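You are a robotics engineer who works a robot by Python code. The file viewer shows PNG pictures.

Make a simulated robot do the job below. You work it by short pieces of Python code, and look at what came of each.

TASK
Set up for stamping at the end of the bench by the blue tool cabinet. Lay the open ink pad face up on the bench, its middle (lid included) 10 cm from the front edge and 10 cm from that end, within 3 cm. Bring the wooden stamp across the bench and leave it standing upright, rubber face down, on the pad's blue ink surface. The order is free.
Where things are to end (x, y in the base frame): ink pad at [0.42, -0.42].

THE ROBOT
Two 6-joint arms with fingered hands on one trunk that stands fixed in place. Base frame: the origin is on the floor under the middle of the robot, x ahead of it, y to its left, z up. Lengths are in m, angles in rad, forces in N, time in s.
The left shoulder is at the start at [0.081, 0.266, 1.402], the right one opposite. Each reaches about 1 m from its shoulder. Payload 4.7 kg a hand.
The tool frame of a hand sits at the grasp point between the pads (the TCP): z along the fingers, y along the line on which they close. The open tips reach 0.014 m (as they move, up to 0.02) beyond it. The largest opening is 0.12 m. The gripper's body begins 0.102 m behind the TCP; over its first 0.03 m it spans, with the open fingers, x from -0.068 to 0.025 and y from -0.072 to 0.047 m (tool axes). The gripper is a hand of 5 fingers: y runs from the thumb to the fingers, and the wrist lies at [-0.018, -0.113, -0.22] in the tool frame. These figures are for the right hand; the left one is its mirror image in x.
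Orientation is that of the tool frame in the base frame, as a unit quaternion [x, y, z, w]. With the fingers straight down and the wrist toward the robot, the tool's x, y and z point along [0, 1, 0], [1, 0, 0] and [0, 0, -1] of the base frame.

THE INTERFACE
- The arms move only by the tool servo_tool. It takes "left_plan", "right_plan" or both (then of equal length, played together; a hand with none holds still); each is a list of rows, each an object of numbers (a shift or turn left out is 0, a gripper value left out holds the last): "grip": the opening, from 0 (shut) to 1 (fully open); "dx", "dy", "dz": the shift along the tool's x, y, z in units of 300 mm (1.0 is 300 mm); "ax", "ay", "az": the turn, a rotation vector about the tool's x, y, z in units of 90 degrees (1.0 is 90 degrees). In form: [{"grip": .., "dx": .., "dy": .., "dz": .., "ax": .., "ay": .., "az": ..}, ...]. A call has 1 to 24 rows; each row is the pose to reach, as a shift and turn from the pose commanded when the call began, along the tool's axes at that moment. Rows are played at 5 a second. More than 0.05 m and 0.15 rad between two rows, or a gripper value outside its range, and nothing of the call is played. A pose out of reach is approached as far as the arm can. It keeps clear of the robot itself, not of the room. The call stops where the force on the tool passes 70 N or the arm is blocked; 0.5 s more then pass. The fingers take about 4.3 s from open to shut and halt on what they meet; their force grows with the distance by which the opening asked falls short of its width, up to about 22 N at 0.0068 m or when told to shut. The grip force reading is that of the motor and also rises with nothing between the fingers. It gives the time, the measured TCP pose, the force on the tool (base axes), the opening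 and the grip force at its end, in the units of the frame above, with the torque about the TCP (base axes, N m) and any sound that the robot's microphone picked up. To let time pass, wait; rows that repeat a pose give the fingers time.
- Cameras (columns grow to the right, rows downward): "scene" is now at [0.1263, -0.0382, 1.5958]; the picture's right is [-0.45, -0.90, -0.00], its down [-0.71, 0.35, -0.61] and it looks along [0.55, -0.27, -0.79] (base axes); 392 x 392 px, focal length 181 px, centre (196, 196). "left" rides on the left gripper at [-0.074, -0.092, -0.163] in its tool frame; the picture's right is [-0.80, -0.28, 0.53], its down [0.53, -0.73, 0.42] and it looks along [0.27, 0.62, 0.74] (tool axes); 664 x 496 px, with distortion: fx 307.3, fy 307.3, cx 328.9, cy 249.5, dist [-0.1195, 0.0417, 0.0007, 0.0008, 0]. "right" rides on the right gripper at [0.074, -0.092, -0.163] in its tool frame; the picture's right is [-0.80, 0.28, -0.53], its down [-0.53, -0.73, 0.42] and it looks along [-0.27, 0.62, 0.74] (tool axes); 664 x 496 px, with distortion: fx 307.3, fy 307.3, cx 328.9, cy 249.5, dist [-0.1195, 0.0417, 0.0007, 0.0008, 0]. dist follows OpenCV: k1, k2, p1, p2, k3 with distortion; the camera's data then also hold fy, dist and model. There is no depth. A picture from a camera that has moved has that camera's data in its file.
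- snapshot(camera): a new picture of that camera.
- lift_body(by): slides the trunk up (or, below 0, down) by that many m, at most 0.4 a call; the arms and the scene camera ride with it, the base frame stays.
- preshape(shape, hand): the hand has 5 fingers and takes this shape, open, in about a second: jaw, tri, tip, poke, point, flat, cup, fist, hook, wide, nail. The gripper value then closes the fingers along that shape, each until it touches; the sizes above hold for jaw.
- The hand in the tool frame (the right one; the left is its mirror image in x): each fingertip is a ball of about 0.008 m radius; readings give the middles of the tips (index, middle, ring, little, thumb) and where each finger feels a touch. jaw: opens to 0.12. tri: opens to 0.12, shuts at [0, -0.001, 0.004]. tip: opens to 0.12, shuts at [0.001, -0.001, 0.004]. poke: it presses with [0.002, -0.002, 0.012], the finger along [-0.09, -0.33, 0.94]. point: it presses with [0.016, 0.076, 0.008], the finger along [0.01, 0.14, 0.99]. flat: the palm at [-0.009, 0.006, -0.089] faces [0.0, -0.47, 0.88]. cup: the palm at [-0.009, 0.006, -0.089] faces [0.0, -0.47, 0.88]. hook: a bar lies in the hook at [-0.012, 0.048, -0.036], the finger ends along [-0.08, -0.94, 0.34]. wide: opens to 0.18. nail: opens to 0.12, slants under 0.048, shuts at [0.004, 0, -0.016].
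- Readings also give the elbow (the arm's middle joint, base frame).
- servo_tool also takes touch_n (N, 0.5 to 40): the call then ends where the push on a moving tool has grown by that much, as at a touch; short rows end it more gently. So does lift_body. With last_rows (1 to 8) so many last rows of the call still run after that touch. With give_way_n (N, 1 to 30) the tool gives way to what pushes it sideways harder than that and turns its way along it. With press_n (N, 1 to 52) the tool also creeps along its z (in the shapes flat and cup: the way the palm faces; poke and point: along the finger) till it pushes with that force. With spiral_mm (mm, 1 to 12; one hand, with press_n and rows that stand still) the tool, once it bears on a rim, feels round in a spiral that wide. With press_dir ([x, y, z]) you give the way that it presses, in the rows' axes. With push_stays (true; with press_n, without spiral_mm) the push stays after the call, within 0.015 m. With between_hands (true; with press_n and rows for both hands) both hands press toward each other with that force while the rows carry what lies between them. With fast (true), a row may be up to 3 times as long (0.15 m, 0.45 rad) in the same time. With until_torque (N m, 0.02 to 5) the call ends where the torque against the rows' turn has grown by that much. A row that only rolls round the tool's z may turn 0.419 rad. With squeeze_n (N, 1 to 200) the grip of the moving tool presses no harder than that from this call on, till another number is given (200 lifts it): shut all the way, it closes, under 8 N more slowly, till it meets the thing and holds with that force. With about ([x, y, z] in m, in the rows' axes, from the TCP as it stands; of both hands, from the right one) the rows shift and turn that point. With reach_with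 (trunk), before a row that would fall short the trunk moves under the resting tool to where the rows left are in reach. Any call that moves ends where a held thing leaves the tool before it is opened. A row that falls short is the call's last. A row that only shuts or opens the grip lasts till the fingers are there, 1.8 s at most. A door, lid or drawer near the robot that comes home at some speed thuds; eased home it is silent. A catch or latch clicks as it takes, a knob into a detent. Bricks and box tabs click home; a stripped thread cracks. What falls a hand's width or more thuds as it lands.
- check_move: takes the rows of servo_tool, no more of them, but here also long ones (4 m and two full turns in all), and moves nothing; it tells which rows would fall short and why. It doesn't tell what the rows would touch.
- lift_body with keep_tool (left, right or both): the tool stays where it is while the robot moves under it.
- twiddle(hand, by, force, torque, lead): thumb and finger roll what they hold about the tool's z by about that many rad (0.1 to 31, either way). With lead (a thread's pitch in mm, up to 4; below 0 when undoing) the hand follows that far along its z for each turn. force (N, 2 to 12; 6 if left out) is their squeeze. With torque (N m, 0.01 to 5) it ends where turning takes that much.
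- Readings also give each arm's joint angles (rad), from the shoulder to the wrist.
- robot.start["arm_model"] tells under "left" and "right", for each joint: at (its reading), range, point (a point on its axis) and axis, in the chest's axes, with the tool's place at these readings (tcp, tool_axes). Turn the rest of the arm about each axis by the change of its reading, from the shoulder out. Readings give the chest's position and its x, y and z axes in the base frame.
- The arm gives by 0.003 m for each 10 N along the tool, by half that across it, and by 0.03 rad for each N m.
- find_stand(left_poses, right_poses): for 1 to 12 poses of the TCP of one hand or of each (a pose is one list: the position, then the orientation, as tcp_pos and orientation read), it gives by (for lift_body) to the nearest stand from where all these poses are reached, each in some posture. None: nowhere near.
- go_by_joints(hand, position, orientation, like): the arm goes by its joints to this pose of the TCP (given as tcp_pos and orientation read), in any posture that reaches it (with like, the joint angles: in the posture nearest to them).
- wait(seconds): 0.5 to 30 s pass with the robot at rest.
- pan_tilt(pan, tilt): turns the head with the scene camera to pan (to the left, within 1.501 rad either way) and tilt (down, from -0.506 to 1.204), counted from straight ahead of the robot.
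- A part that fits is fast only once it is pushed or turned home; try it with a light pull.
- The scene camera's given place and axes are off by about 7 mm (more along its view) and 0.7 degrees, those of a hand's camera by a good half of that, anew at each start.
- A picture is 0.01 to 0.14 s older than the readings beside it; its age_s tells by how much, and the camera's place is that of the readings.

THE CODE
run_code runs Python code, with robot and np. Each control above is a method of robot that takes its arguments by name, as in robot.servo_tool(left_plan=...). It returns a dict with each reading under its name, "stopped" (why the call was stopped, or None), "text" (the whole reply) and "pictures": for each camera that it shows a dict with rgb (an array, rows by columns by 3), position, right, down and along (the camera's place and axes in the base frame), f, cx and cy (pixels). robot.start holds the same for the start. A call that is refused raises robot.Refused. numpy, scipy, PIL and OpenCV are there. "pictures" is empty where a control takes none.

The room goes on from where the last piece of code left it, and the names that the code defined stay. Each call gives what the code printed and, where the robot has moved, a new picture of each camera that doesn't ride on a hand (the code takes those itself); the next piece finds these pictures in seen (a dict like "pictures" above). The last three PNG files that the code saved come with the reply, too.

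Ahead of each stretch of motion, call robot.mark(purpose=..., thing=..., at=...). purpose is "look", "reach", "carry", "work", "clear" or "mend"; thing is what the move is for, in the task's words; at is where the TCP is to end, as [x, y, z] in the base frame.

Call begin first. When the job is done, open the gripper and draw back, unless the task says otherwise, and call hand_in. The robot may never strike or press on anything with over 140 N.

Request:
begin()

```text
The code runs in /workdir/runs/start0.
time: 0.0
left_tcp_pos: [0.7286, 0.265, 0.9854]
left_orientation: [0.707, 0.707, -0.001, -0.001]
left_contact_force: [0.4, -0.3, -0.2]
left_torque: [0.02, -0.02, 0.03]
left_finger_gap: 0.1194
left_grasp_force: 0.1
left_shape: jaw
left_fingertips: [[-0.0068, 0.0687, 0.0042], [0.0135, 0.0686, 0.0048], [0.0332, 0.0689, 0.0001], [0.0516, 0.0674, -0.0222], [-0.0001, -0.069, 0.003]]
left_joint angles: [0.532, 0.209, 0.0, 1.641, 0.148, -1.506, 0.162]
left_elbow: [0.3271, 0.3312, 1.0551]
right_tcp_pos: [0.3468, -0.529, 1.0187]
right_orientation: [0.707, 0.707, 0.0, -0.001]
right_contact_force: [1.3, -0.1, 0.5]
right_torque: [0.0, -0.02, -0.01]
right_finger_gap: 0.1198
right_grasp_force: 0.0
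right_shape: jaw
right_fingertips: [[0.0066, 0.0687, 0.0043], [-0.0131, 0.0676, 0.0053], [-0.0327, 0.0693, 0.0004], [-0.051, 0.0669, -0.0217], [0.0001, -0.0689, 0.0028]]
right_joint angles: [-0.744, 1.614, 0.0, 2.328, 0.379, -0.595, 1.22]
right_elbow: [0.0098, -0.6928, 1.4291]
trunk travel left (down, up): [-0.876, 0.064]
chest position: [0.0034, -0.0025, 1.3993]
chest axes: [[1.0, 0.0002, -0.0029], [-0.0002, 1.0, 0.0015], [0.0029, -0.0015, 1.0]]
head pan, tilt: [-0.463, 0.908]
at 0 s; pictures: scene
```

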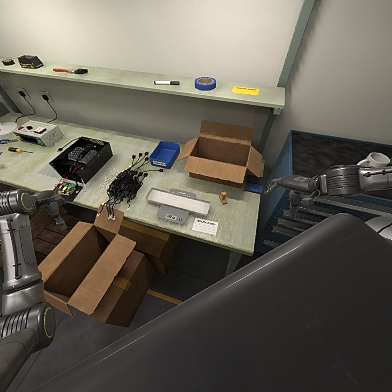

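```python
from PIL import Image
import cv2, json
print({k:v for k,v in robot.start.items() if k not in ('pictures','text')})
def save(p,name,scale=1,crop=None):
    im=Image.fromarray(p['rgb'])
    if crop: im=im.crop(crop)
    im=im.resize((int(im.width*scale),int(im.height*scale)),Image.LANCZOS); im.save(name)
S0=robot.start['pictures']['scene']
print({k:v for k,v in S0.items() if k!='rgb'})
save(S0,'s.png',3)
L0=robot.snapshot(camera='left')['pictures']['left']
R0=robot.snapshot(camera='right')['pictures']['right']
print({k:v for k,v in L0.items() if k!='rgb'})
print({k:v for k,v in R0.items() if k!='rgb'})
save(L0,'l.png',1.5);save(R0,'r.png',1.5)
```

```text
{'stopped': None, 'time': 0.0, 'left_tcp_pos': [0.7286, 0.265, 0.9854], 'left_orientation': [0.707, 0.707, -0.001, -0.001], 'left_contact_force': [0.4, -0.3, -0.2], 'left_torque': [0.02, -0.02, 0.03], 'left_finger_gap': 0.1194, 'left_grasp_force': 0.1, 'left_shape': 'jaw', 'left_fingertips': [[-0.0068, 0.0687, 0.0042], [0.0135, 0.0686, 0.0048], [0.0332, 0.0689, 0.0001], [0.0516, 0.0674, -0.0222], [-0.0001, -0.069, 0.003]], 'left_joint angles': [0.532, 0.209, 0.0, 1.641, 0.148, -1.506, 0.162], 'left_elbow': [0.3271, 0.3312, 1.0551], 'right_tcp_pos': [0.3468, -0.529, 1.0187], 'right_orientation': [0.707, 0.707, 0.0, -0.001], 'right_contact_force': [1.3, -0.1, 0.5], 'right_torque': [0.0, -0.02, -0.01], 'right_finger_gap': 0.1198, 'right_grasp_force': 0.0, 'right_shape': 'jaw', 'right_fingertips': [[0.0066, 0.0687, 0.0043], [-0.0131, 0.0676, 0.0053], [-0.0327, 0.0693, 0.0004], [-0.051, 0.0669, -0.0217], [0.0001, -0.0689, 0.0028]], 'right_joint angles': [-0.744, 1.614, 0.0, 2.328, 0.379, -0.595, 1.22], 'right_elbow': [0.0098, -0.6928, 1.4291], 'trunk travel left (down, up)': [-0.876, 0.064], 'chest position': [0.0034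, -0.0025, 1.3993], 'chest axes': [[1.0, 0.0002, -0.0029], [-0.0002, 1.0, 0.0015], [0.0029, -0.0015, 1.0]], 'head pan, tilt': [-0.463, 0.908], 'arm_model': {'left': {'at': [0.53267, 0.20874, 0.0, 1.64043, 0.14835, -1.50657, 0.16301], 'range': [[-1.15192, 2.96706], [-0.40143, 2.56563], [0.0, 0.0], [0.03491, 2.51327], [-2.86234, 2.86234], [-2.00713, 2.00713], [-3.00197, 3.00197]], 'point': [[0.066, 0.1934, 0.0002], [0.0773, 0.2681, 0.0031], [0.1424, 0.2892, -0.1052], [0.3222, 0.3338, -0.342], [0.4264, 0.322, -0.3113], [0.6087, 0.2864, -0.1903], [0.642, 0.2864, -0.2341]], 'axis': [[0.0008, -0.9558, -0.294], [0.86, -0.1493, 0.4879], [0.0, 0.0, 0.0], [-0.0456, -0.9749, -0.218], [-0.8225, 0.1605, -0.5456], [-0.1289, -0.987, -0.096], [-0.6055, 0.0017, 0.7958]], 'slides': [False, False, False, False, False, False, False], 'tcp': [0.7232, 0.2681, -0.41], 'tool_axes': [[-0.0002, 1.0, -0.0023], [1.0, 0.0002, 0.0046], [0.0046, -0.0023, -1.0]]}, 'right': {'at': [-0.74334, 1.61513, 0.0, 2.32809, 0.37909, -0.59586, 1.21999], 'range': [[-1.15192, 2.96706], [-0.40143, 2.56563], [0.0, 0.0], [0.03491, 2.51327], [-2.86234, 2.86234], [-2.00713, 2.00713], [-3.00197, 3.00197]], 'point': [[0.066, -0.1891, 0.0008], [0.0509, -0.2629, 0.0065], [0.0289, -0.3883, 0.0205], [0.0016, -0.6875, 0.0322], [0.0822, -0.6601, -0.0362], [0.2273, -0.5433, -0.1566], [0.2605, -0.5434, -0.2003]], 'axis': [[-0.0008, -0.9549, 0.297], [-0.7381, 0.201, 0.6441], [0.0, 0.0, 0.0], [0.6526, -0.0299, 0.7571], [0.6541, 0.5266, -0.543], [0.7478, -0.3421, 0.569], [0.6053, -0.0009, -0.796]], 'slides': [False, False, False, False, False, False, False], 'tcp': [0.3416, -0.5257, -0.3764], 'tool_axes': [[-0.0007, 1.0, -0.0017], [1.0, 0.0007, 0.0044], [0.0044, -0.0017, -1.0]]}}}
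{'position': array([ 0.1263, -0.0382,  1.5958]), 'right': array([-4.461e-01, -8.950e-01, -1.000e-04]), 'down': array([-0.7066,  0.3523, -0.6137]), 'along': array([ 0.5493, -0.2737, -0.7896]), 'f': 180.8, 'cx': 196.0, 'cy': 196.0, 'age_s': 0.046}
{'position': array([0.6367, 0.1921, 1.1477]), 'right': array([-0.2791, -0.8047, -0.5239]), 'down': array([-0.7331,  0.531 , -0.4249]), 'along': array([ 0.6201,  0.2655, -0.7382]), 'f': 307.3, 'cx': 328.9, 'cy': 249.5, 'fy': 307.3, 'dist': array([-0.1195,  0.0417,  0.0007,  0.0008,  0.    ]), 'model': 'radial', 'age_s': 0.046}
{'position': array([ 0.2583, -0.4544,  1.1816]), 'right': array([ 0.2811, -0.8037,  0.5246]), 'down': array([-0.7322, -0.5329, -0.4242]), 'along': array([ 0.6204, -0.2648, -0.7382]), 'f': 307.3, 'cx': 328.9, 'cy': 249.5, 'fy': 307.3, 'dist': array([-0.1195,  0.0417,  0.0007,  0.0008,  0.    ]), 'model': 'radial', 'age_s': 0.038}
at 0 s; pictures: s.png, l.png, r.png
```

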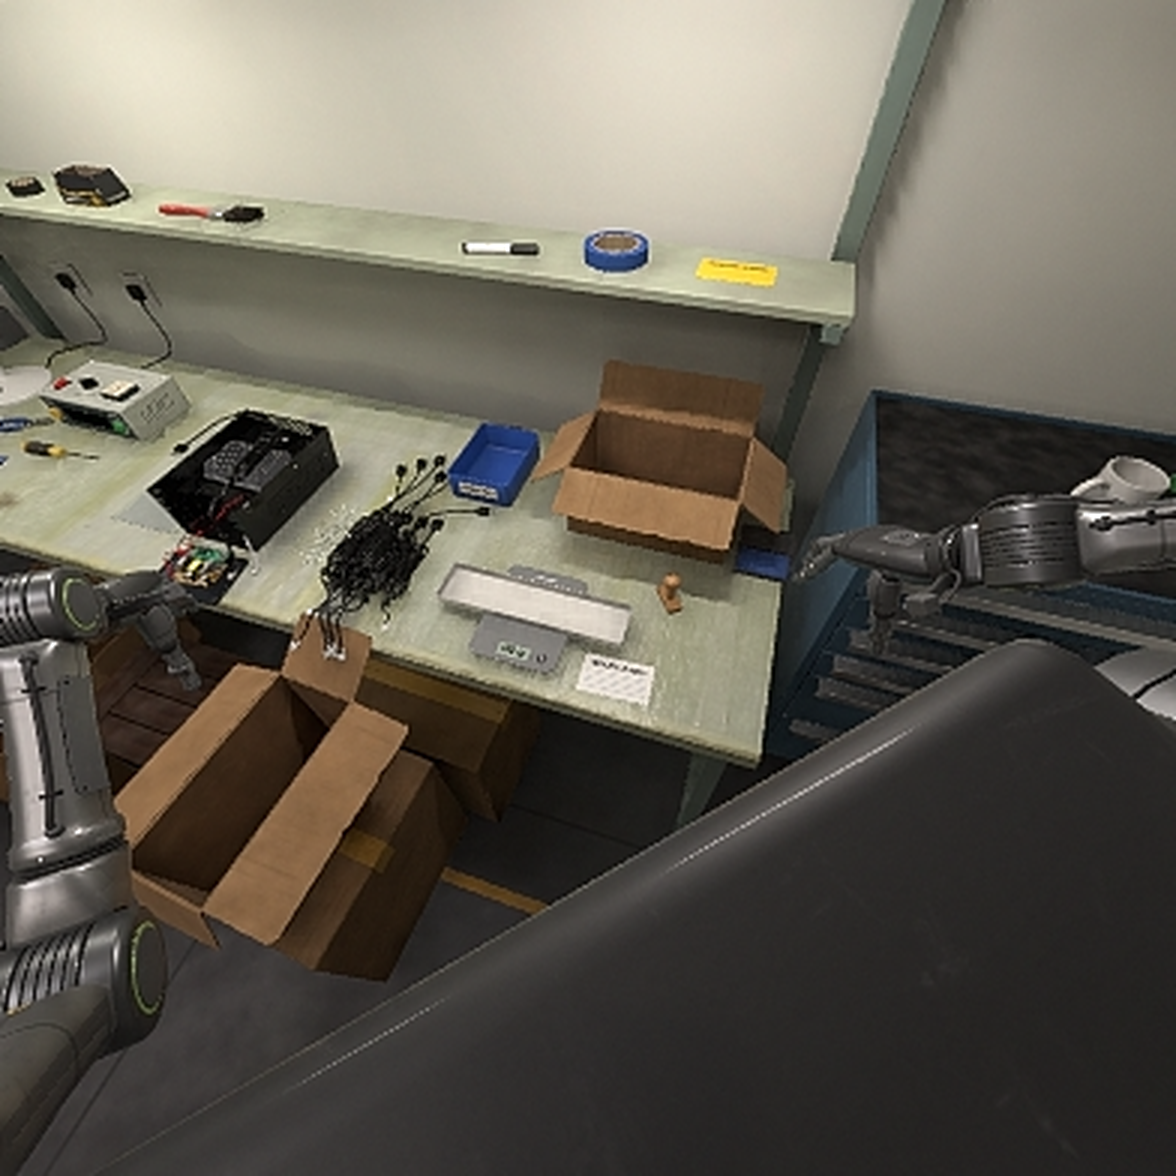

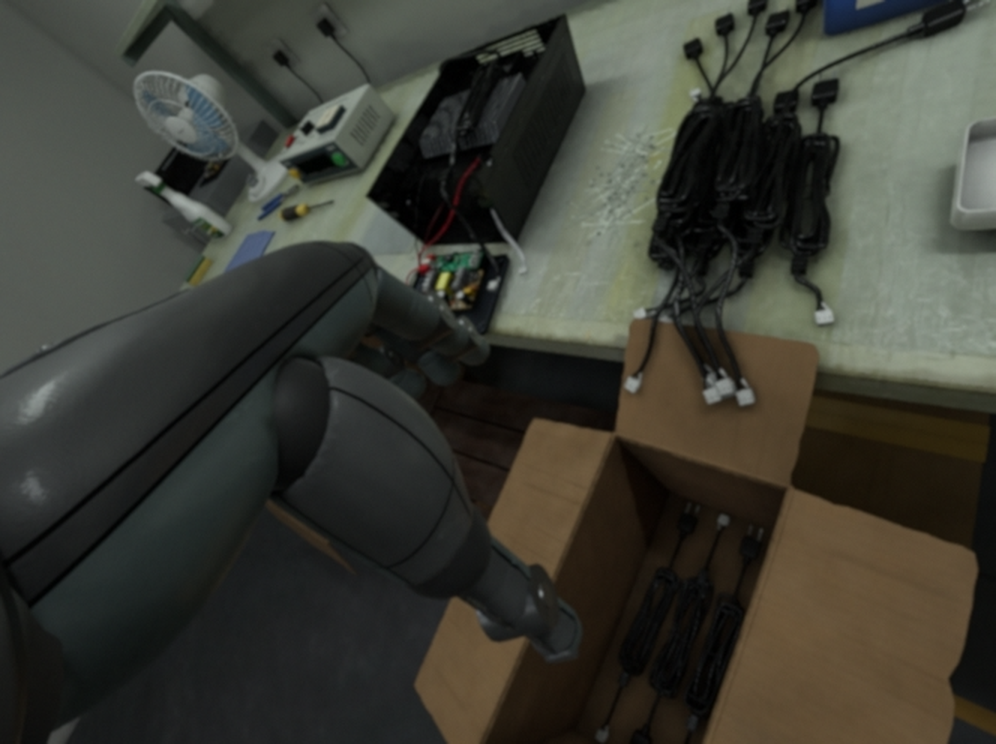

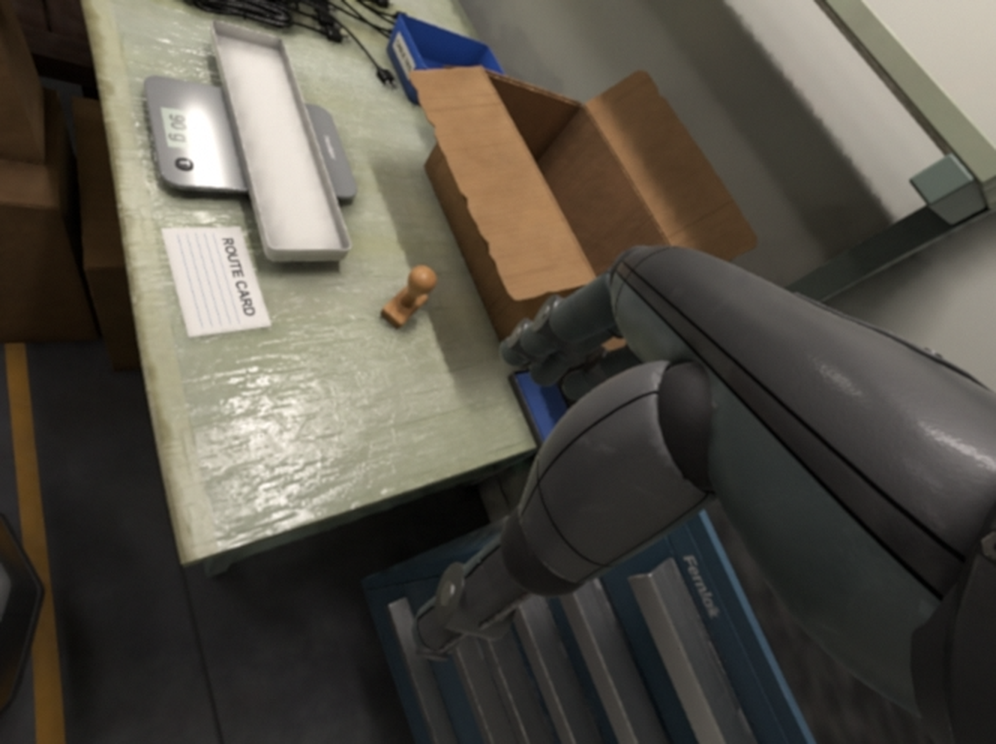

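```python
from scipy.spatial.transform import Rotation as Rot
np.set_printoptions(precision=4,suppress=True)
def ray(p,u,v):
    if 'dist' in p and p.get('dist') is not None:
        K=np.array([[p['f'],0,p['cx']],[0,p.get('fy',p['f']),p['cy']],[0,0,1]])
        x,y=cv2.undistortPointsIter(np.array([[[u,v]]],float),K,np.array(p['dist']),None,None,(3,100,1e-9))[0,0]
    else:
        x,y=(u-p['cx'])/p['f'],(v-p['cy'])/p['f']
    d=np.array(p['along'])+x*np.array(p['right'])+y*np.array(p['down'])
    return np.array(p['position']),d/np.linalg.norm(d)
def onz(p,u,v,z):
    o,d=ray(p,u,v); return o+d*(z-o[2])/d[2]
def tri(*obs):
    A=np.zeros((3,3));b=np.zeros(3);rs=[]
    for p,u,v in obs:
        o,d=ray(p,u,v);M=np.eye(3)-np.outer(d,d);A+=M;b+=M@o;rs.append((o,M))
    X=np.linalg.solve(A,b)
    return X,[round(float(np.linalg.norm(M@(X-o))),4) for o,M in rs]
def proj(p,X):
    X=np.atleast_2d(X)-p['position']
    x=X@p['right'];y=X@p['down'];z=X@p['along'];x=x/z;y=y/z
    if p.get('dist') is not None:
        k1,k2,p1,p2,k3=p['dist'];r2=x*x+y*y;f=1+k1*r2+k2*r2*r2
        x,y=x*f+2*p1*x*y+p2*(r2+2*x*x),y*f+p1*(r2+2*y*y)+2*p2*x*y
    return np.stack([p['cx']+p['f']*x,p['cy']+p['f']*y],-1)
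print('corner',tri((S0,760/3,757/3),(R0,183/1.5,562/1.5)))
print('stamp knob',tri((S0,672/3,582/3),(R0,422/1.5,279/1.5)))
print('card',tri((S0,648/3,706/3),(R0,189/1.5,336/1.5)),tri((S0,655/3,667/3),(R0,270/1.5,325/1.5)),tri((S0,576/3,689/3),(R0,163/1.5,228/1.5)))
save(S0,'s.png',10,(195,150,295,230))
save(R0,'r.png',4,(220,140,470,340))
```

```text
corner (array([ 0.2906, -0.427 ,  0.7436]), [0.0013, 0.0013])
stamp knob (array([ 0.628 , -0.4657,  0.802 ]), [0.0068, 0.0068])
card (array([ 0.4534, -0.3137,  0.7415]), [0.0063, 0.0063]) (array([ 0.5117, -0.3637,  0.7414]), [0.0048, 0.0048]) (array([ 0.539 , -0.2187,  0.7405]), [0.0075, 0.0075])
at 0 s; pictures: s.png, r.png
```

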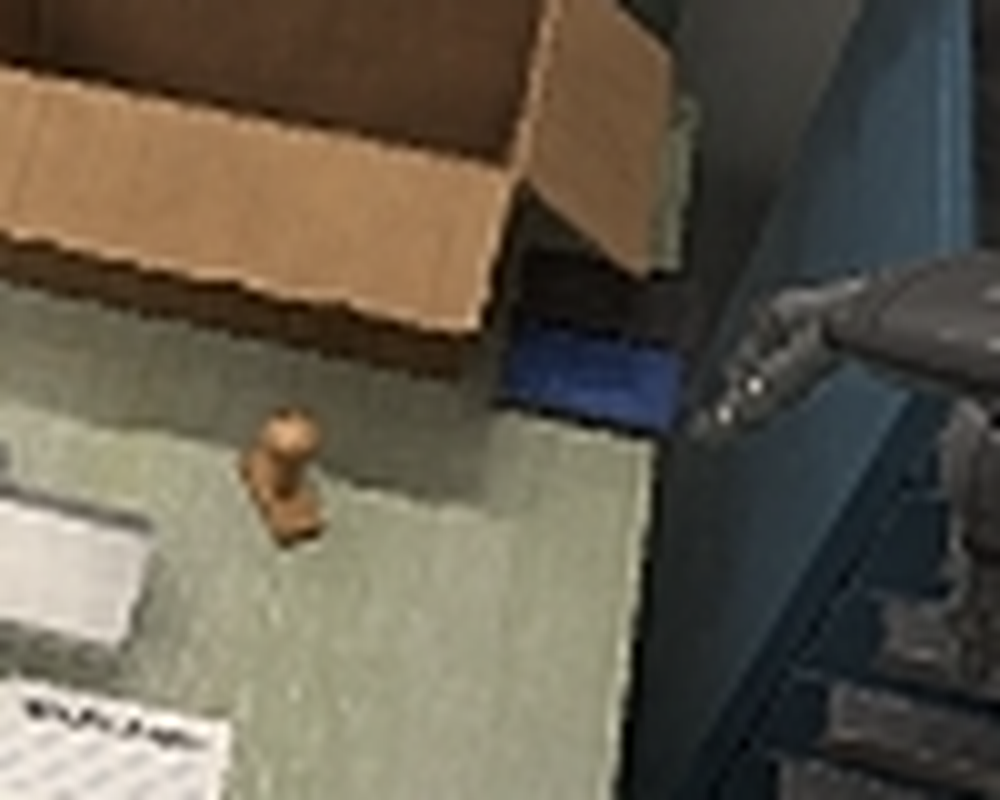

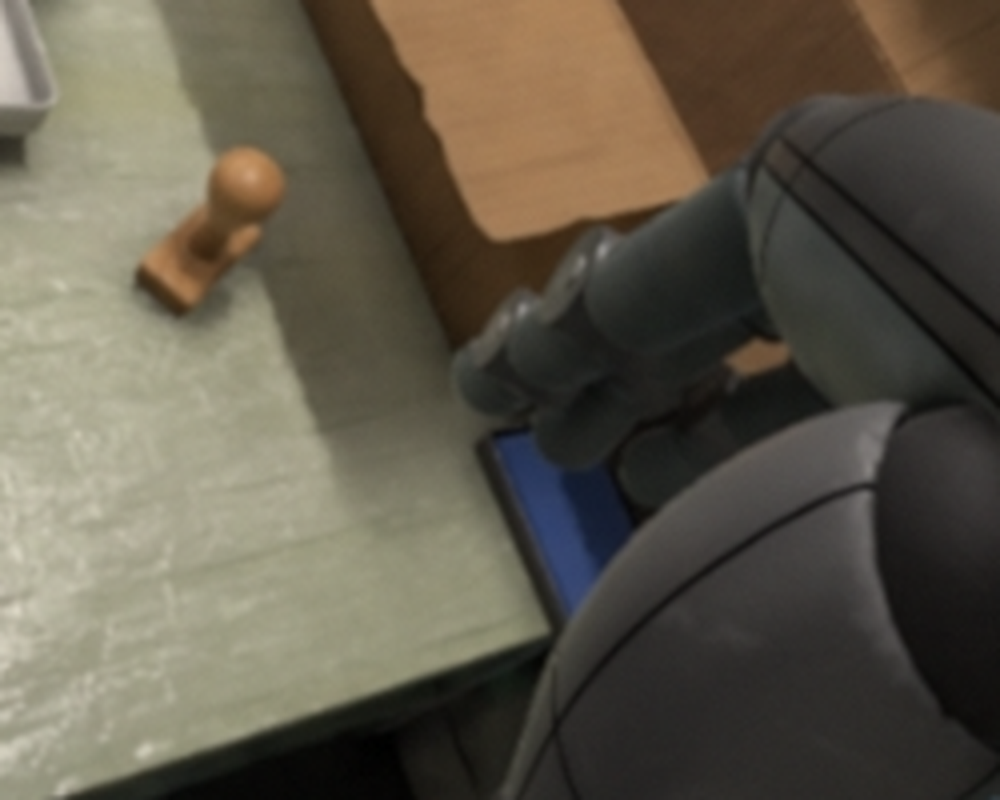

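```python
def topdown(p,z,x0,x1,y0,y1,res=0.001,grid=0.05,name=None,gamma=1.0):
    xs=np.arange(x1,x0,-res);ys=np.arange(y1,y0,-res)
    X,Y=np.meshgrid(xs,ys,indexing='ij')
    P=np.stack([X.ravel(),Y.ravel(),np.full(X.size,z)],-1)
    uv=proj(p,P).reshape(X.shape+(2,)).astype(np.float32)
    src=(255*(p['rgb']/255.)**gamma).astype(np.uint8)
    im=cv2.remap(src,uv[...,0],uv[...,1],cv2.INTER_CUBIC)
    ov=im.copy()
    for x in np.arange(np.ceil(x0/grid)*grid,x1,grid):
        r=int(round((x1-x)/res));cv2.line(ov,(0,r),(im.shape[1],r),(255,255,0),1);cv2.putText(im,'%.2f'%x,(2,r-2),0,0.4,(255,0,0),1);cv2.putText(ov,'%.2f'%x,(2,r-2),0,0.4,(255,0,0),1)
    for y in np.arange(np.ceil(y0/grid)*grid,y1,grid):
        c=int(round((y1-y)/res));cv2.line(ov,(c,0),(c,im.shape[0]),(255,255,0),1);cv2.putText(im,'%.2f'%y,(c+2,12),0,0.4,(255,0,0),1);cv2.putText(ov,'%.2f'%y,(c+2,12),0,0.4,(255,0,0),1)
    im=cv2.addWeighted(im,0.75,ov,0.25,0)
    if name: Image.fromarray(im).save(name)
    return im
topdown(S0,0.742,0.15,1.1,-1.0,0.0,name='s.png',gamma=0.7)
topdown(R0,0.742,0.15,1.1,-1.0,0.0,name='r.png',gamma=0.7);
```

```text
at 0 s; pictures: s.png, r.png
```

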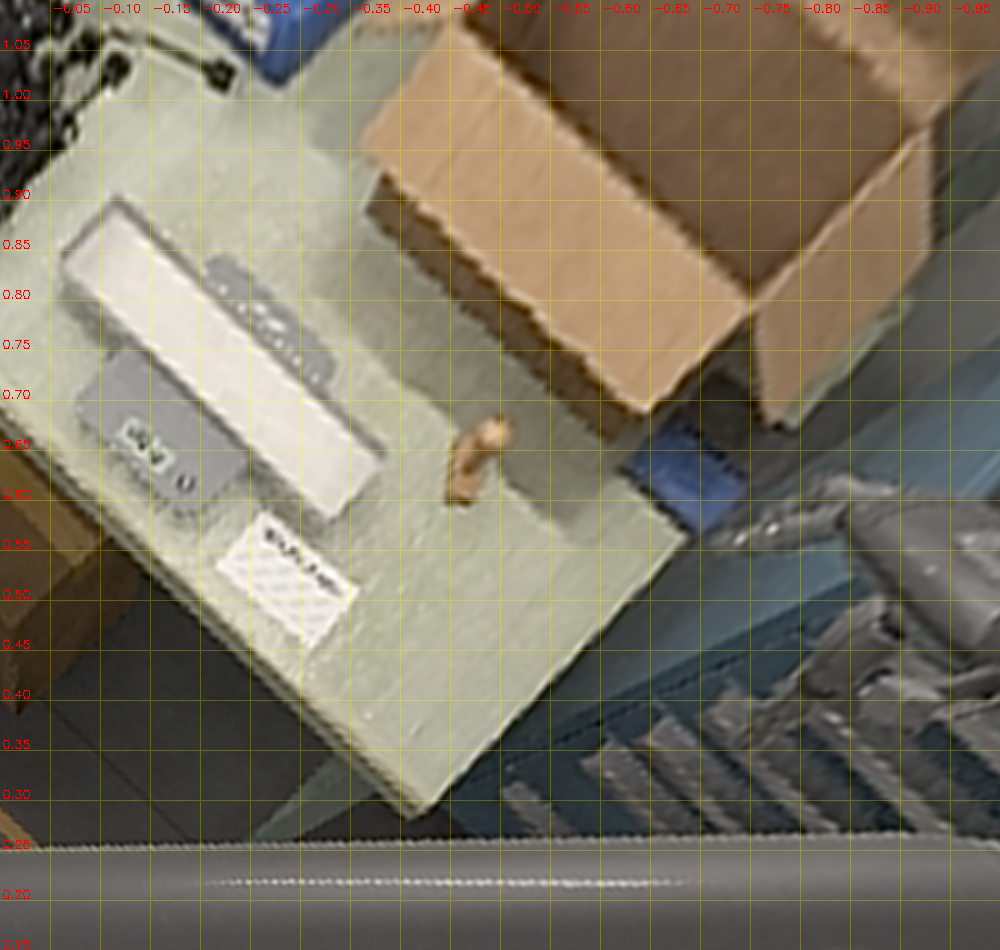

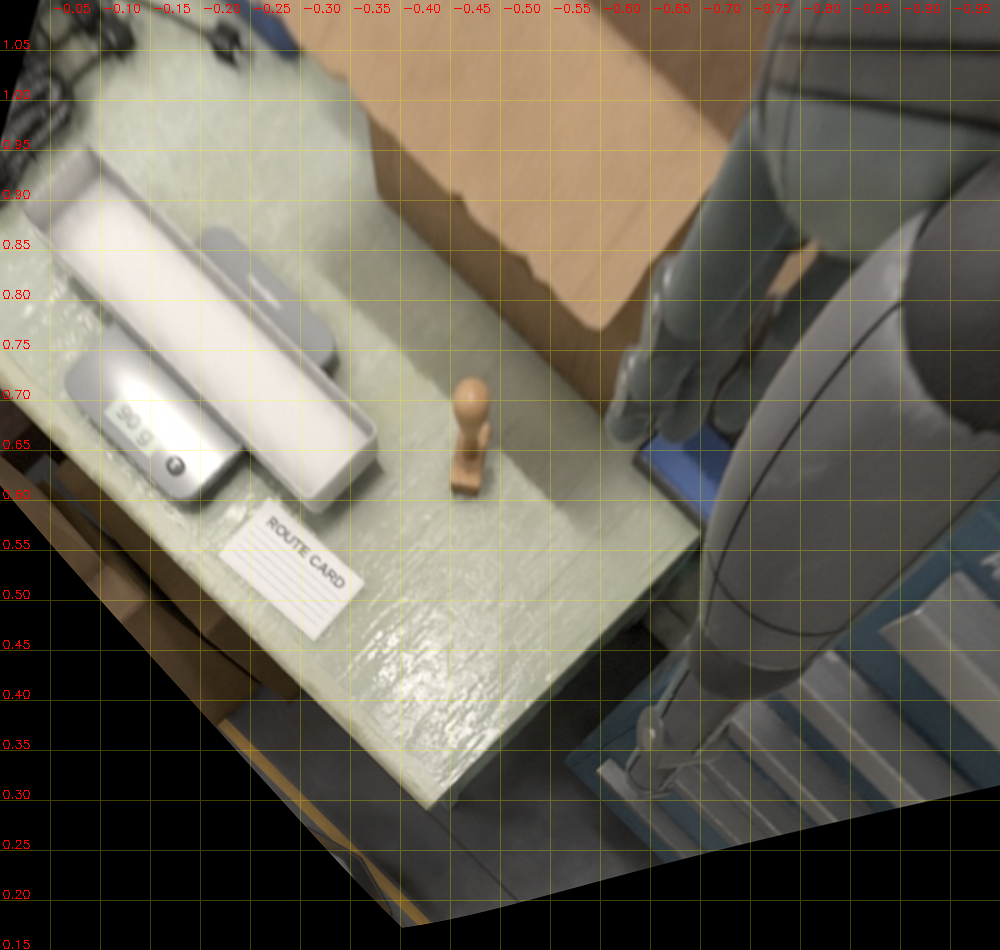

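```python
C=np.array([0.285,-0.422,0]);U=np.array([1,1,0])/2**.5;V=np.array([1,-1,0])/2**.5
def B(X): X=np.array(X)-C; return np.array([X@U,X@V,X[2]])
def W(u,v,z): return C+u*U+v*V+np.array([0,0,z])
def T(n,*o):
    X,e=tri(*o);print(n,X,B(X),e);return X
T('front flap R',(S0,242.8,183),(R0,344.2,200))
T('front flap L',(S0,553/3,512/3),(R0,410/1.5,71/1.5))
T('top FR',(S0,246.5,167.2),(R0,399,187))
T('top FL',(S0,570/3,467/3),(R0,484/1.5,67/1.5))
T('top BL',(S0,597/3,408/3),(R0,583/1.5,104/1.5))
T('back flap R',(S0,763/3,383/3),(R0,757/1.5,243/1.5))
T('bot FL',(S0,568/3,530/3),(R0,425/1.5,166/1.5))
T('pad FL',(S0,195+49.8,150+39.3),(R0,220+482/4,140+436/4))
T('blue FL',(S0,195+50.3,150+38.8),(R0,220+493/4,140+438/4))
T('side flap F?',(S0,259.5,177.8),(R0,220+735/4,140+370/4))
for z in (0.8,0.83,0.86,0.89,0.92,0.95):
    print(z,B(onz(S0,259.5,177.8,z)),B(onz(S0,262.2,155.5,z)),proj(R0,onz(S0,259.5,177.8,z)))
save(S0,'s.png',8,(225,100,345,220))
im=(255*(S0['rgb']/255.)**0.5).astype(np.uint8)
Image.fromarray(im).crop((235,160,280,205)).resize((990,990),Image.BICUBIC).save('s2.png')
im=(255*(R0['rgb']/255.)**0.6).astype(np.uint8)
Image.fromarray(im).crop((310,170,450,310)).resize((980,980),Image.BICUBIC).save('r.png')
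```

```text
front flap R [ 0.591  -0.5479  0.8901] [0.1273 0.3054 0.8901] [0.0068, 0.0068]
front flap L [ 0.8174 -0.3129  0.8895] [0.4537 0.2993 0.8895] [0.0101, 0.0101]
top FR [ 0.6527 -0.6102  0.9252] [0.1269 0.3931 0.9252] [0.0078, 0.0078]
top FL [ 0.8779 -0.3786  0.9256] [0.45   0.3885 0.9256] [0.0094, 0.0094]
top BL [ 1.0339 -0.5178  0.9185] [0.4618 0.5973 0.9185] [0.0093, 0.0093]
back flap R [ 0.8439 -0.7885  1.004 ] [0.1361 0.6544 1.004 ] [0.008, 0.008]
bot FL [ 0.8951 -0.3752  0.7403] [0.4645 0.3983 0.7403] [0.0101, 0.0101]
pad FL [ 0.6346 -0.628   0.7475] [0.1016 0.3929 0.7475] [0.0054, 0.0054]
blue FL [ 0.6364 -0.6331  0.7484] [0.0992 0.3977 0.7484] [0.0059, 0.0059]
side flap F? [ 0.5563 -0.6229  0.9323] [0.0498 0.3339 0.9323] [0.0126, 0.0126]
0.8 [0.0357 0.457  0.8   ] [0.0418 0.673  0.8   ] [[390.9619 264.5524]]
0.83 [0.0403 0.4253 0.83  ] [0.0462 0.6332 0.83  ] [[389.8504 258.696 ]]
0.86 [0.045  0.3936 0.86  ] [0.0506 0.5933 0.86  ] [[388.5513 251.8847]]
0.89 [0.0496 0.3619 0.89  ] [0.055  0.5535 0.89  ] [[387.0134 243.8674]]
0.92 [0.0543 0.3302 0.92  ] [0.0595 0.5137 0.92  ] [[385.1652 234.2979]]
0.95 [0.0589 0.2985 0.95  ] [0.0639 0.4738 0.95  ] [[382.9043 222.6866]]
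at 0 s; pictures: s.png, s2.png, r.png
```

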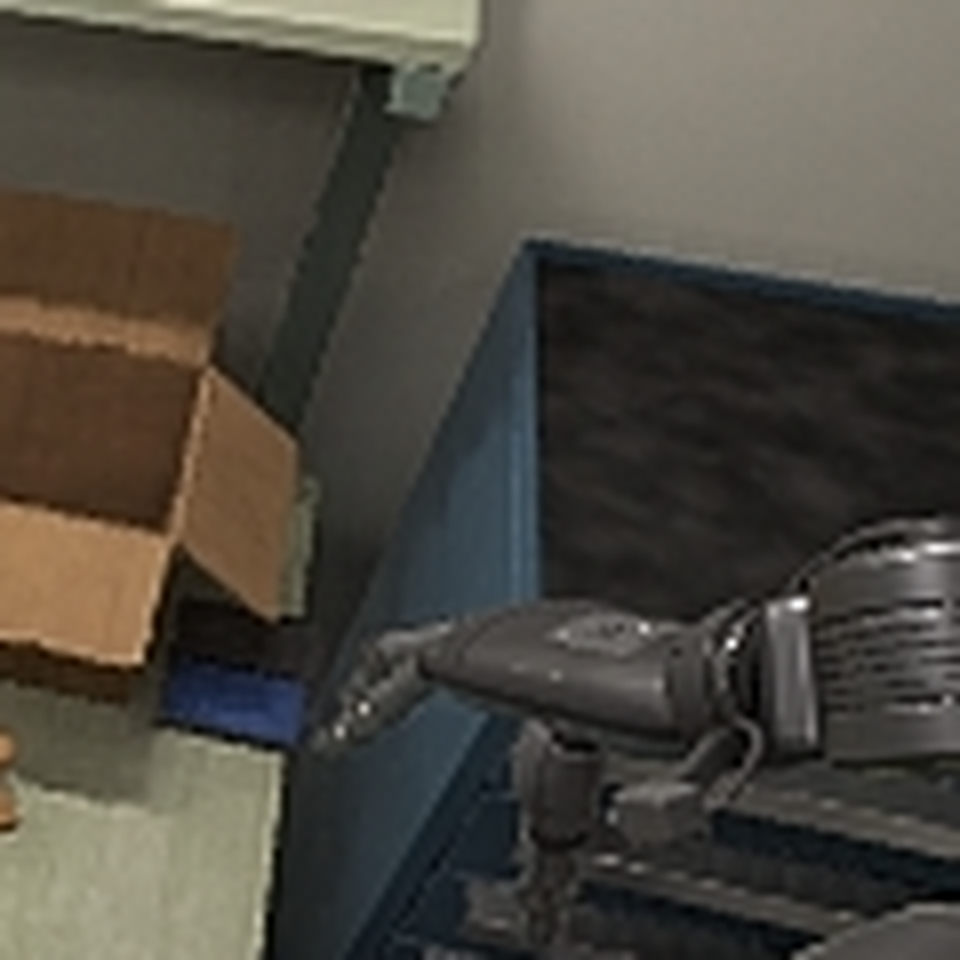

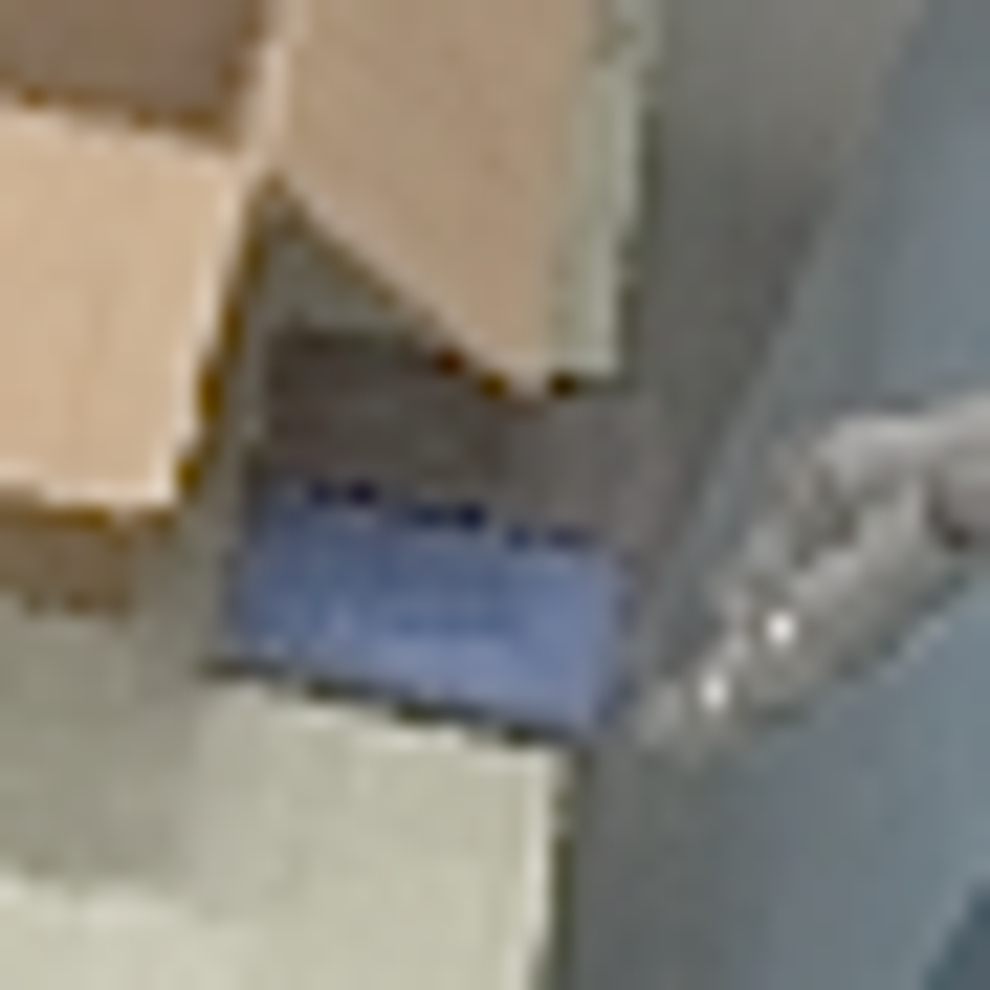

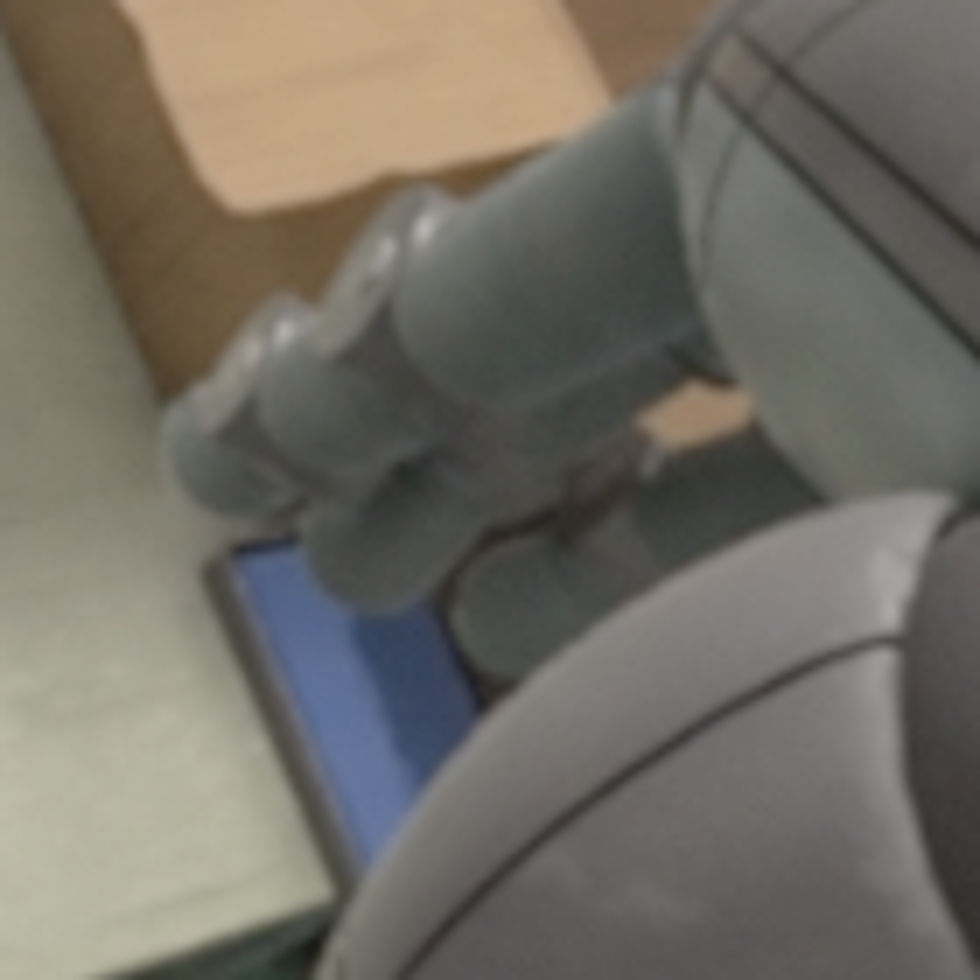

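```python
im=(255*(S0['rgb']/255.)**0.5).astype(np.uint8)
Image.fromarray(im).crop((242,120,392,270)).resize((1050,1050),Image.BICUBIC).save('s2.png')
for z in (0.7,0.8,0.85,0.9,0.95,1.0):
    print(z,'S back-left',B(onz(S0,874/3,392/3,z)),'S left',B(onz(S0,870/3,525/3,z)),'R front',B(onz(R0,705/1.5,512/1.5,z)),B(onz(R0,810/1.5,740/1.5,z)), 'S front',B(onz(S0,1170/3,597/3,z)))
for z in (0,0.05,0.1,0.15): print(z,B(onz(R0,363/1.5,580/1.5,z)))
for n,(a,b) in dict(FL=(205,660),FR=(615,735),BL=(275,325),BR=(680,405),blueBR=(630,550),blueBL=(255,495),blueFR=(600,725)).items():
    print(n,B(onz(S0,235+a/22,160+b/22,0.752)))
print('edge',B(onz(S0,235+570/22,160+760/22,0.742)),B(onz(S0,235+620/22,160+370/22,0.742)),B(onz(S0,760/3,757/3,0.742)),B(onz(R0,220+550/4,140+635/4,0.742)),B(onz(R0,183/1.5,562/1.5,0.742)))
```

```text
0.7 S back-left [-0.1794  1.2252  0.7   ] S left [-0.1763  0.6563  0.7   ] R front [-0.1971  0.7388  0.7   ] [-0.5809  0.7325  0.7   ] S front [-0.7668  0.6356  0.7   ]
0.8 S back-left [-0.1416  1.0456  0.8   ] S left [-0.1389  0.5402  0.8   ] R front [-0.1649  0.5863  0.8   ] [-0.469   0.5812  0.8   ] S front [-0.6634  0.5219  0.8   ]
0.85 S back-left [-0.1227  0.9558  0.85  ] S left [-0.1202  0.4822  0.85  ] R front [-0.1488  0.51    0.85  ] [-0.413   0.5056  0.85  ] S front [-0.6117  0.465   0.85  ]
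0.9 S back-left [-0.1038  0.866   0.9   ] S left [-0.1014  0.4241  0.9   ] R front [-0.1326  0.4337  0.9   ] [-0.357  0.43   0.9  ] S front [-0.56    0.4081  0.9   ]
0.95 S back-left [-0.0849  0.7762  0.95  ] S left [-0.0827  0.3661  0.95  ] R front [-0.1165  0.3574  0.95  ] [-0.3011  0.3543  0.95  ] S front [-0.5084  0.3512  0.95  ]
1.0 S back-left [-0.066   0.6864  1.    ] S left [-0.064   0.3081  1.    ] R front [-0.1004  0.2811  1.    ] [-0.2451  0.2787  1.    ] S front [-0.4567  0.2943  1.    ]
0 [-0.0991  0.3701  0.    ]
0.05 [-0.0967  0.3546  0.05  ]
0.1 [-0.0942  0.3392  0.1   ]
0.15 [-0.0918  0.3237  0.15  ]
FL [0.1041 0.375  0.752 ]
FR [-0.0059  0.3839  0.752 ]
BL [0.1053 0.5104 0.752 ]
BR [-0.0112  0.5152  0.752 ]
blueBR [-0.0031  0.4534  0.752 ]
blueBL [0.1004 0.4408 0.752 ]
blueFR [-0.0016  0.3861  0.752 ]
edge [0.003  0.3801 0.742 ] [0.0049 0.5348 0.742 ] [-0.0009  0.0075  0.742 ] [0.0006 0.3957 0.742 ] [0.0017 0.0082 0.742 ]
at 0 s; pictures: s2.png
```

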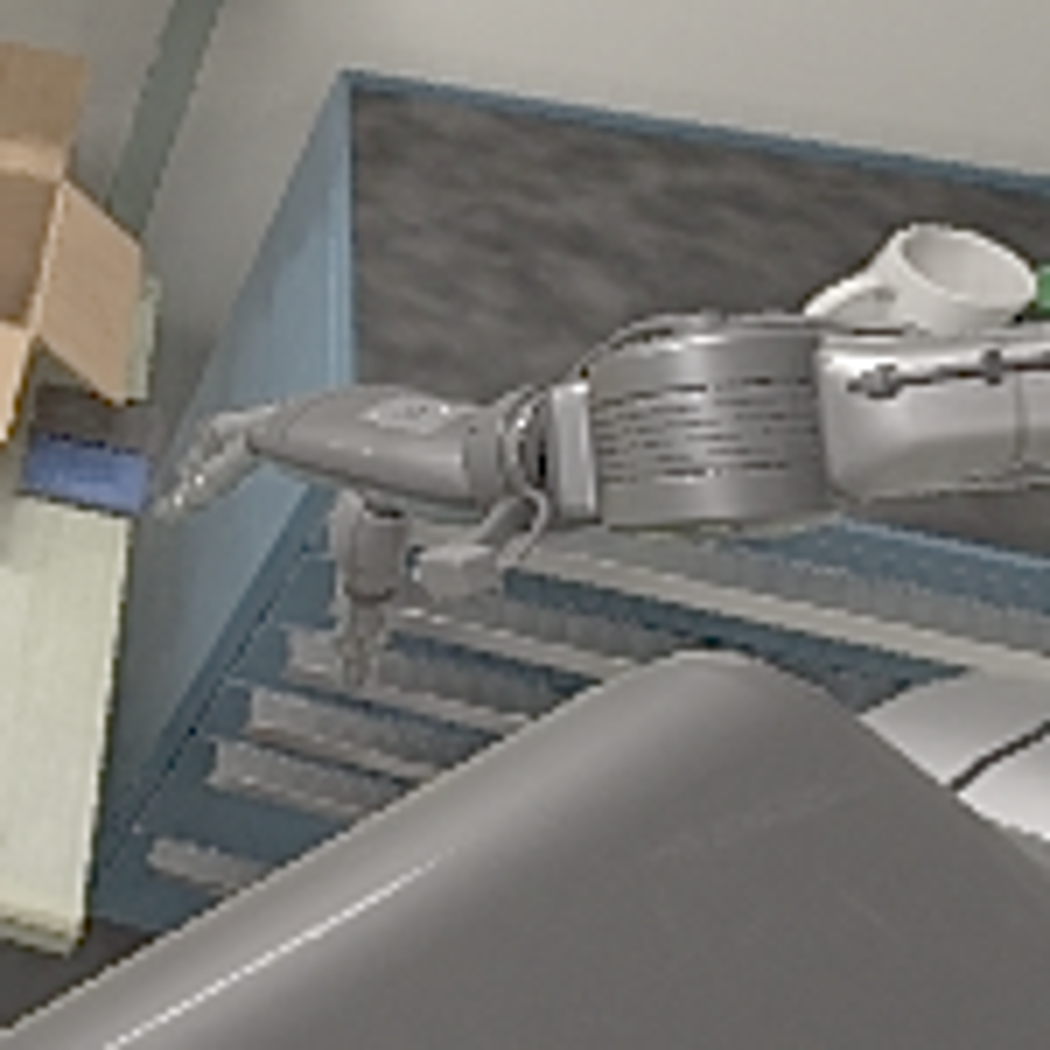

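```python
from scipy.spatial.transform import Slerp
from scipy.interpolate import CubicSpline, PchipInterpolator
Z=np.array([0,0,1.])
st=dict(robot.start)
def cur(): return np.array(st['right_tcp_pos']),Rot.from_quat(st['right_orientation'])
def ori(yaw=0,pitch=0,roll=0):
    # yaw 0: y along V, z down; yaw>0 turns y toward U; pitch about tool x (fingers forward); roll about tool y
    R=Rot.from_matrix(np.stack([U,V,-Z],1))
    return Rot.from_rotvec(Z*np.radians(yaw))*R*Rot.from_rotvec([-np.radians(pitch),0,0])*Rot.from_rotvec([0,np.radians(roll),0])
def rows_from(poses,base=None):
    p0,R0_=base or cur();out=[]
    for p,R,g in poses:
        d=R0_.inv().apply(p-p0)/0.3;a=(R0_.inv()*R).as_rotvec()/(np.pi/2)
        r=dict(dx=d[0],dy=d[1],dz=d[2],ax=a[0],ay=a[1],az=a[2])
        if g is not None:r['grip']=g
        out.append({k:float(v) for k,v in r.items()})
    return out
def path(wps,n=None,g=None,g0=None,step=0.03,astep=0.1,base=None):
    p0,Ra=base or cur()
    P=np.array([p0]+[w[0] for w in wps]);Rs=Rot.concatenate([Ra]+[w[1] for w in wps])
    seg=[max(np.linalg.norm(P[i+1]-P[i])/step,(Rs[i].inv()*Rs[i+1]).magnitude()/astep,1e-3) for i in range(len(wps))]
    s=np.r_[0,np.cumsum(seg)]
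    if n is None:n=int(min(24,max(2,np.ceil(s[-1]*1.25))))
    t=np.arange(1,n+1)/n;t=0.25*t+0.75*(3*t*t-2*t**3);t=np.clip(t*s[-1],0,s[-1])
    f=PchipInterpolator(s,P);sl=Slerp(s,Rs)
    gs=[None]*n if g is None else ([g]*n if g0 is None else list(g0+(g-g0)*t/s[-1]))
    return [(f(x),sl(x),gg) for x,gg in zip(t,gs)]
def show(r):
    global st
    st.update({k:v for k,v in r.items() if k!='pictures'})
    print('stopped',r['stopped'],'t',r['time'],'tcpB',B(r['right_tcp_pos']),'F',r['right_contact_force'],'T',r['right_torque'],'gap',r['right_finger_gap'],'gf',r['right_grasp_force'])
    print({k:v for k,v in r.items() if k not in('text','pictures','stopped','time') and not k.startswith('left') and k not in('right_contact_force','right_torque','right_finger_gap','right_grasp_force','chest axes')})
def go(poses,base=None,**kw):
    r=robot.servo_tool(right_plan=rows_from(poses,base),**kw);show(r);return r
p_,R_=cur()
camT={k:R_.inv().apply(R0[k]) for k in('right','down','along')};camT['position']=R_.inv().apply(R0['position']-p_)
def fakecam(p,R):
    c=dict(R0);c.update({k:R.apply(camT[k]) for k in('right','down','along')});c['position']=p+R.apply(camT['position']);return c
padc=[W(-.008,.385,.752),W(.103,.385,.752),W(.103,.455,.752),W(-.008,.455,.752),W(-.008,.525,.752),W(.103,.525,.752),W(.103,.455,.752),W(-.008,.455,.752)]
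im=R0['rgb'].copy()
cands=[(W(0.01,0.27,0.85),ori(0,0)),(W(0.01,0.28,0.80),ori(0,0)),(W(0.0,0.25,0.83),ori(0,0))]
for (p,R),c in zip(cands,[(255,0,0),(0,255,0),(255,255,0)]):
    cv2.polylines(im,[proj(fakecam(p,R),np.array(padc)).astype(np.int32)],True,c,1)
    print(robot.check_move(right_plan=rows_from(path([(p,R)])))['text'])
Image.fromarray(im).save('r.png')
for p,R in [(W(0.01,0.425,0.755),ori(0,0)),(W(0.048,0.41,0.755),ori(90,0,-55)),(W(0.06,0.065,0.755),ori(0,0)),(W(0.1,0.05,0.755),ori(90,0,-55)),(np.array([.628,-.466,.80]),ori(0,0)),(np.array([.628,-.466,.80]),ori(30,0))]:
    print(R.as_matrix().T@np.stack([U,V,Z],1))
    print(robot.check_move(right_plan=rows_from(path([(p,R)])))['text'])
    print(robot.find_stand(right_poses=[list(p)+list(R.as_quat())])['text'])
```

```text
every row is in reach
right fingertips at the last pose, as now bent (base frame): [[0.535, -0.648, 0.848], [0.521, -0.662, 0.847], [0.508, -0.677, 0.852], [0.493, -0.689, 0.874], [0.433, -0.556, 0.849]]
every row is in reach
right fingertips at the last pose, as now bent (base frame): [[0.542, -0.655, 0.798], [0.528, -0.669, 0.797], [0.515, -0.684, 0.802], [0.501, -0.696, 0.824], [0.441, -0.563, 0.799]]
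every row is in reach
right fingertips at the last pose, as now bent (base frame): [[0.514, -0.641, 0.828], [0.5, -0.655, 0.827], [0.486, -0.67, 0.832], [0.472, -0.681, 0.854], [0.412, -0.549, 0.829]]
[[ 1. -0.  0.]
 [-0.  1.  0.]
 [ 0.  0. -1.]]
every row is in reach
right fingertips at the last pose, as now bent (base frame): [[0.645, -0.758, 0.753], [0.631, -0.772, 0.752], [0.618, -0.787, 0.757], [0.603, -0.798, 0.779], [0.543, -0.666, 0.754]]
by: -0.3
[[ 0.     -0.5736 -0.8192]
 [ 1.      0.      0.    ]
 [-0.      0.8192 -0.5736]]
every row is in reach
right fingertips at the last pose, as now bent (base frame): [[0.656, -0.629, 0.749], [0.664, -0.637, 0.765], [0.67, -0.642, 0.784], [0.663, -0.638, 0.811], [0.561, -0.728, 0.755]]
by: -0.2
[[ 1. -0.  0.]
 [-0.  1.  0.]
 [ 0.  0. -1.]]
every row is in reach
right fingertips at the last pose, as now bent (base frame): [[0.426, -0.468, 0.753], [0.412, -0.482, 0.752], [0.398, -0.497, 0.757], [0.384, -0.508, 0.779], [0.324, -0.376, 0.753]]
by: 0.0
[[ 0.     -0.5736 -0.8192]
 [ 1.      0.      0.    ]
 [-0.      0.8192 -0.5736]]
every row is in reach
right fingertips at the last pose, as now bent (base frame): [[0.438, -0.337, 0.749], [0.446, -0.346, 0.764], [0.452, -0.351, 0.784], [0.445, -0.347, 0.811], [0.343, -0.437, 0.755]]
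by: 0.0
[[ 1. -0.  0.]
 [-0.  1.  0.]
 [ 0.  0. -1.]]
every row is in reach
right fingertips at the last pose, as now bent (base frame): [[0.68, -0.508, 0.798], [0.666, -0.522, 0.797], [0.653, -0.537, 0.802], [0.638, -0.549, 0.824], [0.578, -0.416, 0.799]]
by: -0.1
[[ 0.866 -0.5    0.   ]
 [ 0.5    0.866  0.   ]
 [ 0.     0.    -1.   ]]
every row is in reach
right fingertips at the last pose, as now bent (base frame): [[0.695, -0.476, 0.798], [0.689, -0.495, 0.797], [0.685, -0.515, 0.802], [0.679, -0.532, 0.824], [0.56, -0.447, 0.799]]
by: -0.1
at 0 s; pictures: scene, r.png
```

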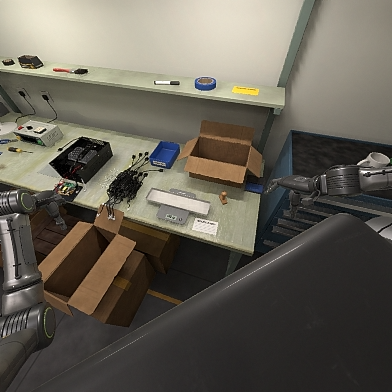

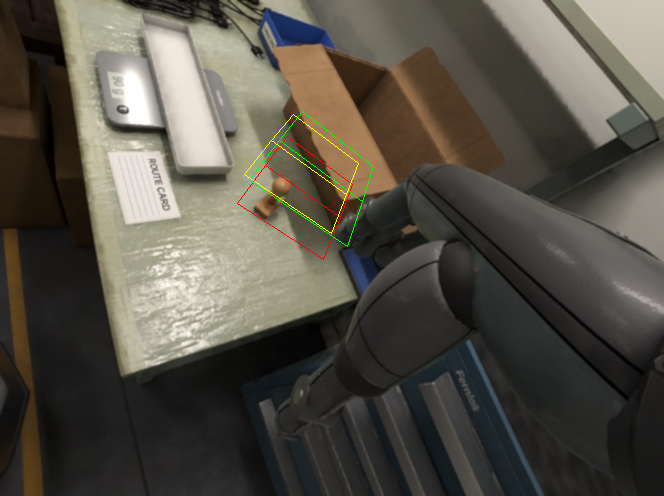

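```python
tp,tR=W(0.012,0.28,0.815),ori(0,0)
robot.mark(purpose='reach',thing='ink pad',at=[float(x) for x in tp])
r=go(path([(tp,tR)],g=0.8,g0=1.0));cmd=(tp,tR)
R1=robot.snapshot(camera='right')['pictures']['right']
save(R1,'r.png',1.5)
def zoom(p,box,name,gamma=0.7,size=1000):
    im=(255*(p['rgb']/255.)**gamma).astype(np.uint8);s=size/max(box[2]-box[0],box[3]-box[1])
    Image.fromarray(im).crop(box).resize((int((box[2]-box[0])*s),int((box[3]-box[1])*s)),Image.BICUBIC).save(name)
zoom(R1,(210,90,410,290),'r2.png')
```

```text
stopped None t 3.8 tcpB [0.0115 0.2789 0.8168] F [1.3, 0.3, -0.6] T [0.01, 0.0, -0.01] gap 0.0964 gf 0.1
{'right_tcp_pos': [0.4903, -0.6111, 0.8168], 'right_orientation': [0.923, 0.384, 0.0, -0.001], 'right_shape': 'jaw', 'right_fingertips': [[0.0076, 0.0568, 0.0052], [-0.0133, 0.0542, 0.0048], [-0.0332, 0.0566, 0.0001], [-0.0509, 0.0584, -0.0173], [0.001, -0.0539, 0.0043]], 'right_joint angles': [-0.082, 0.679, 0.0, 1.67, 0.173, -1.143, 0.934], 'right_elbow': [0.0697, -0.5328, 1.0656], "right joints allow a turn about the tool's z of": [1.571, -3.316], 'trunk travel left (down, up)': [-0.876, 0.064], 'chest position': [0.0045, -0.0024, 1.398], 'head pan, tilt': [-0.463, 0.908]}
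at 4 s; pictures: scene, r.png, r2.png
```

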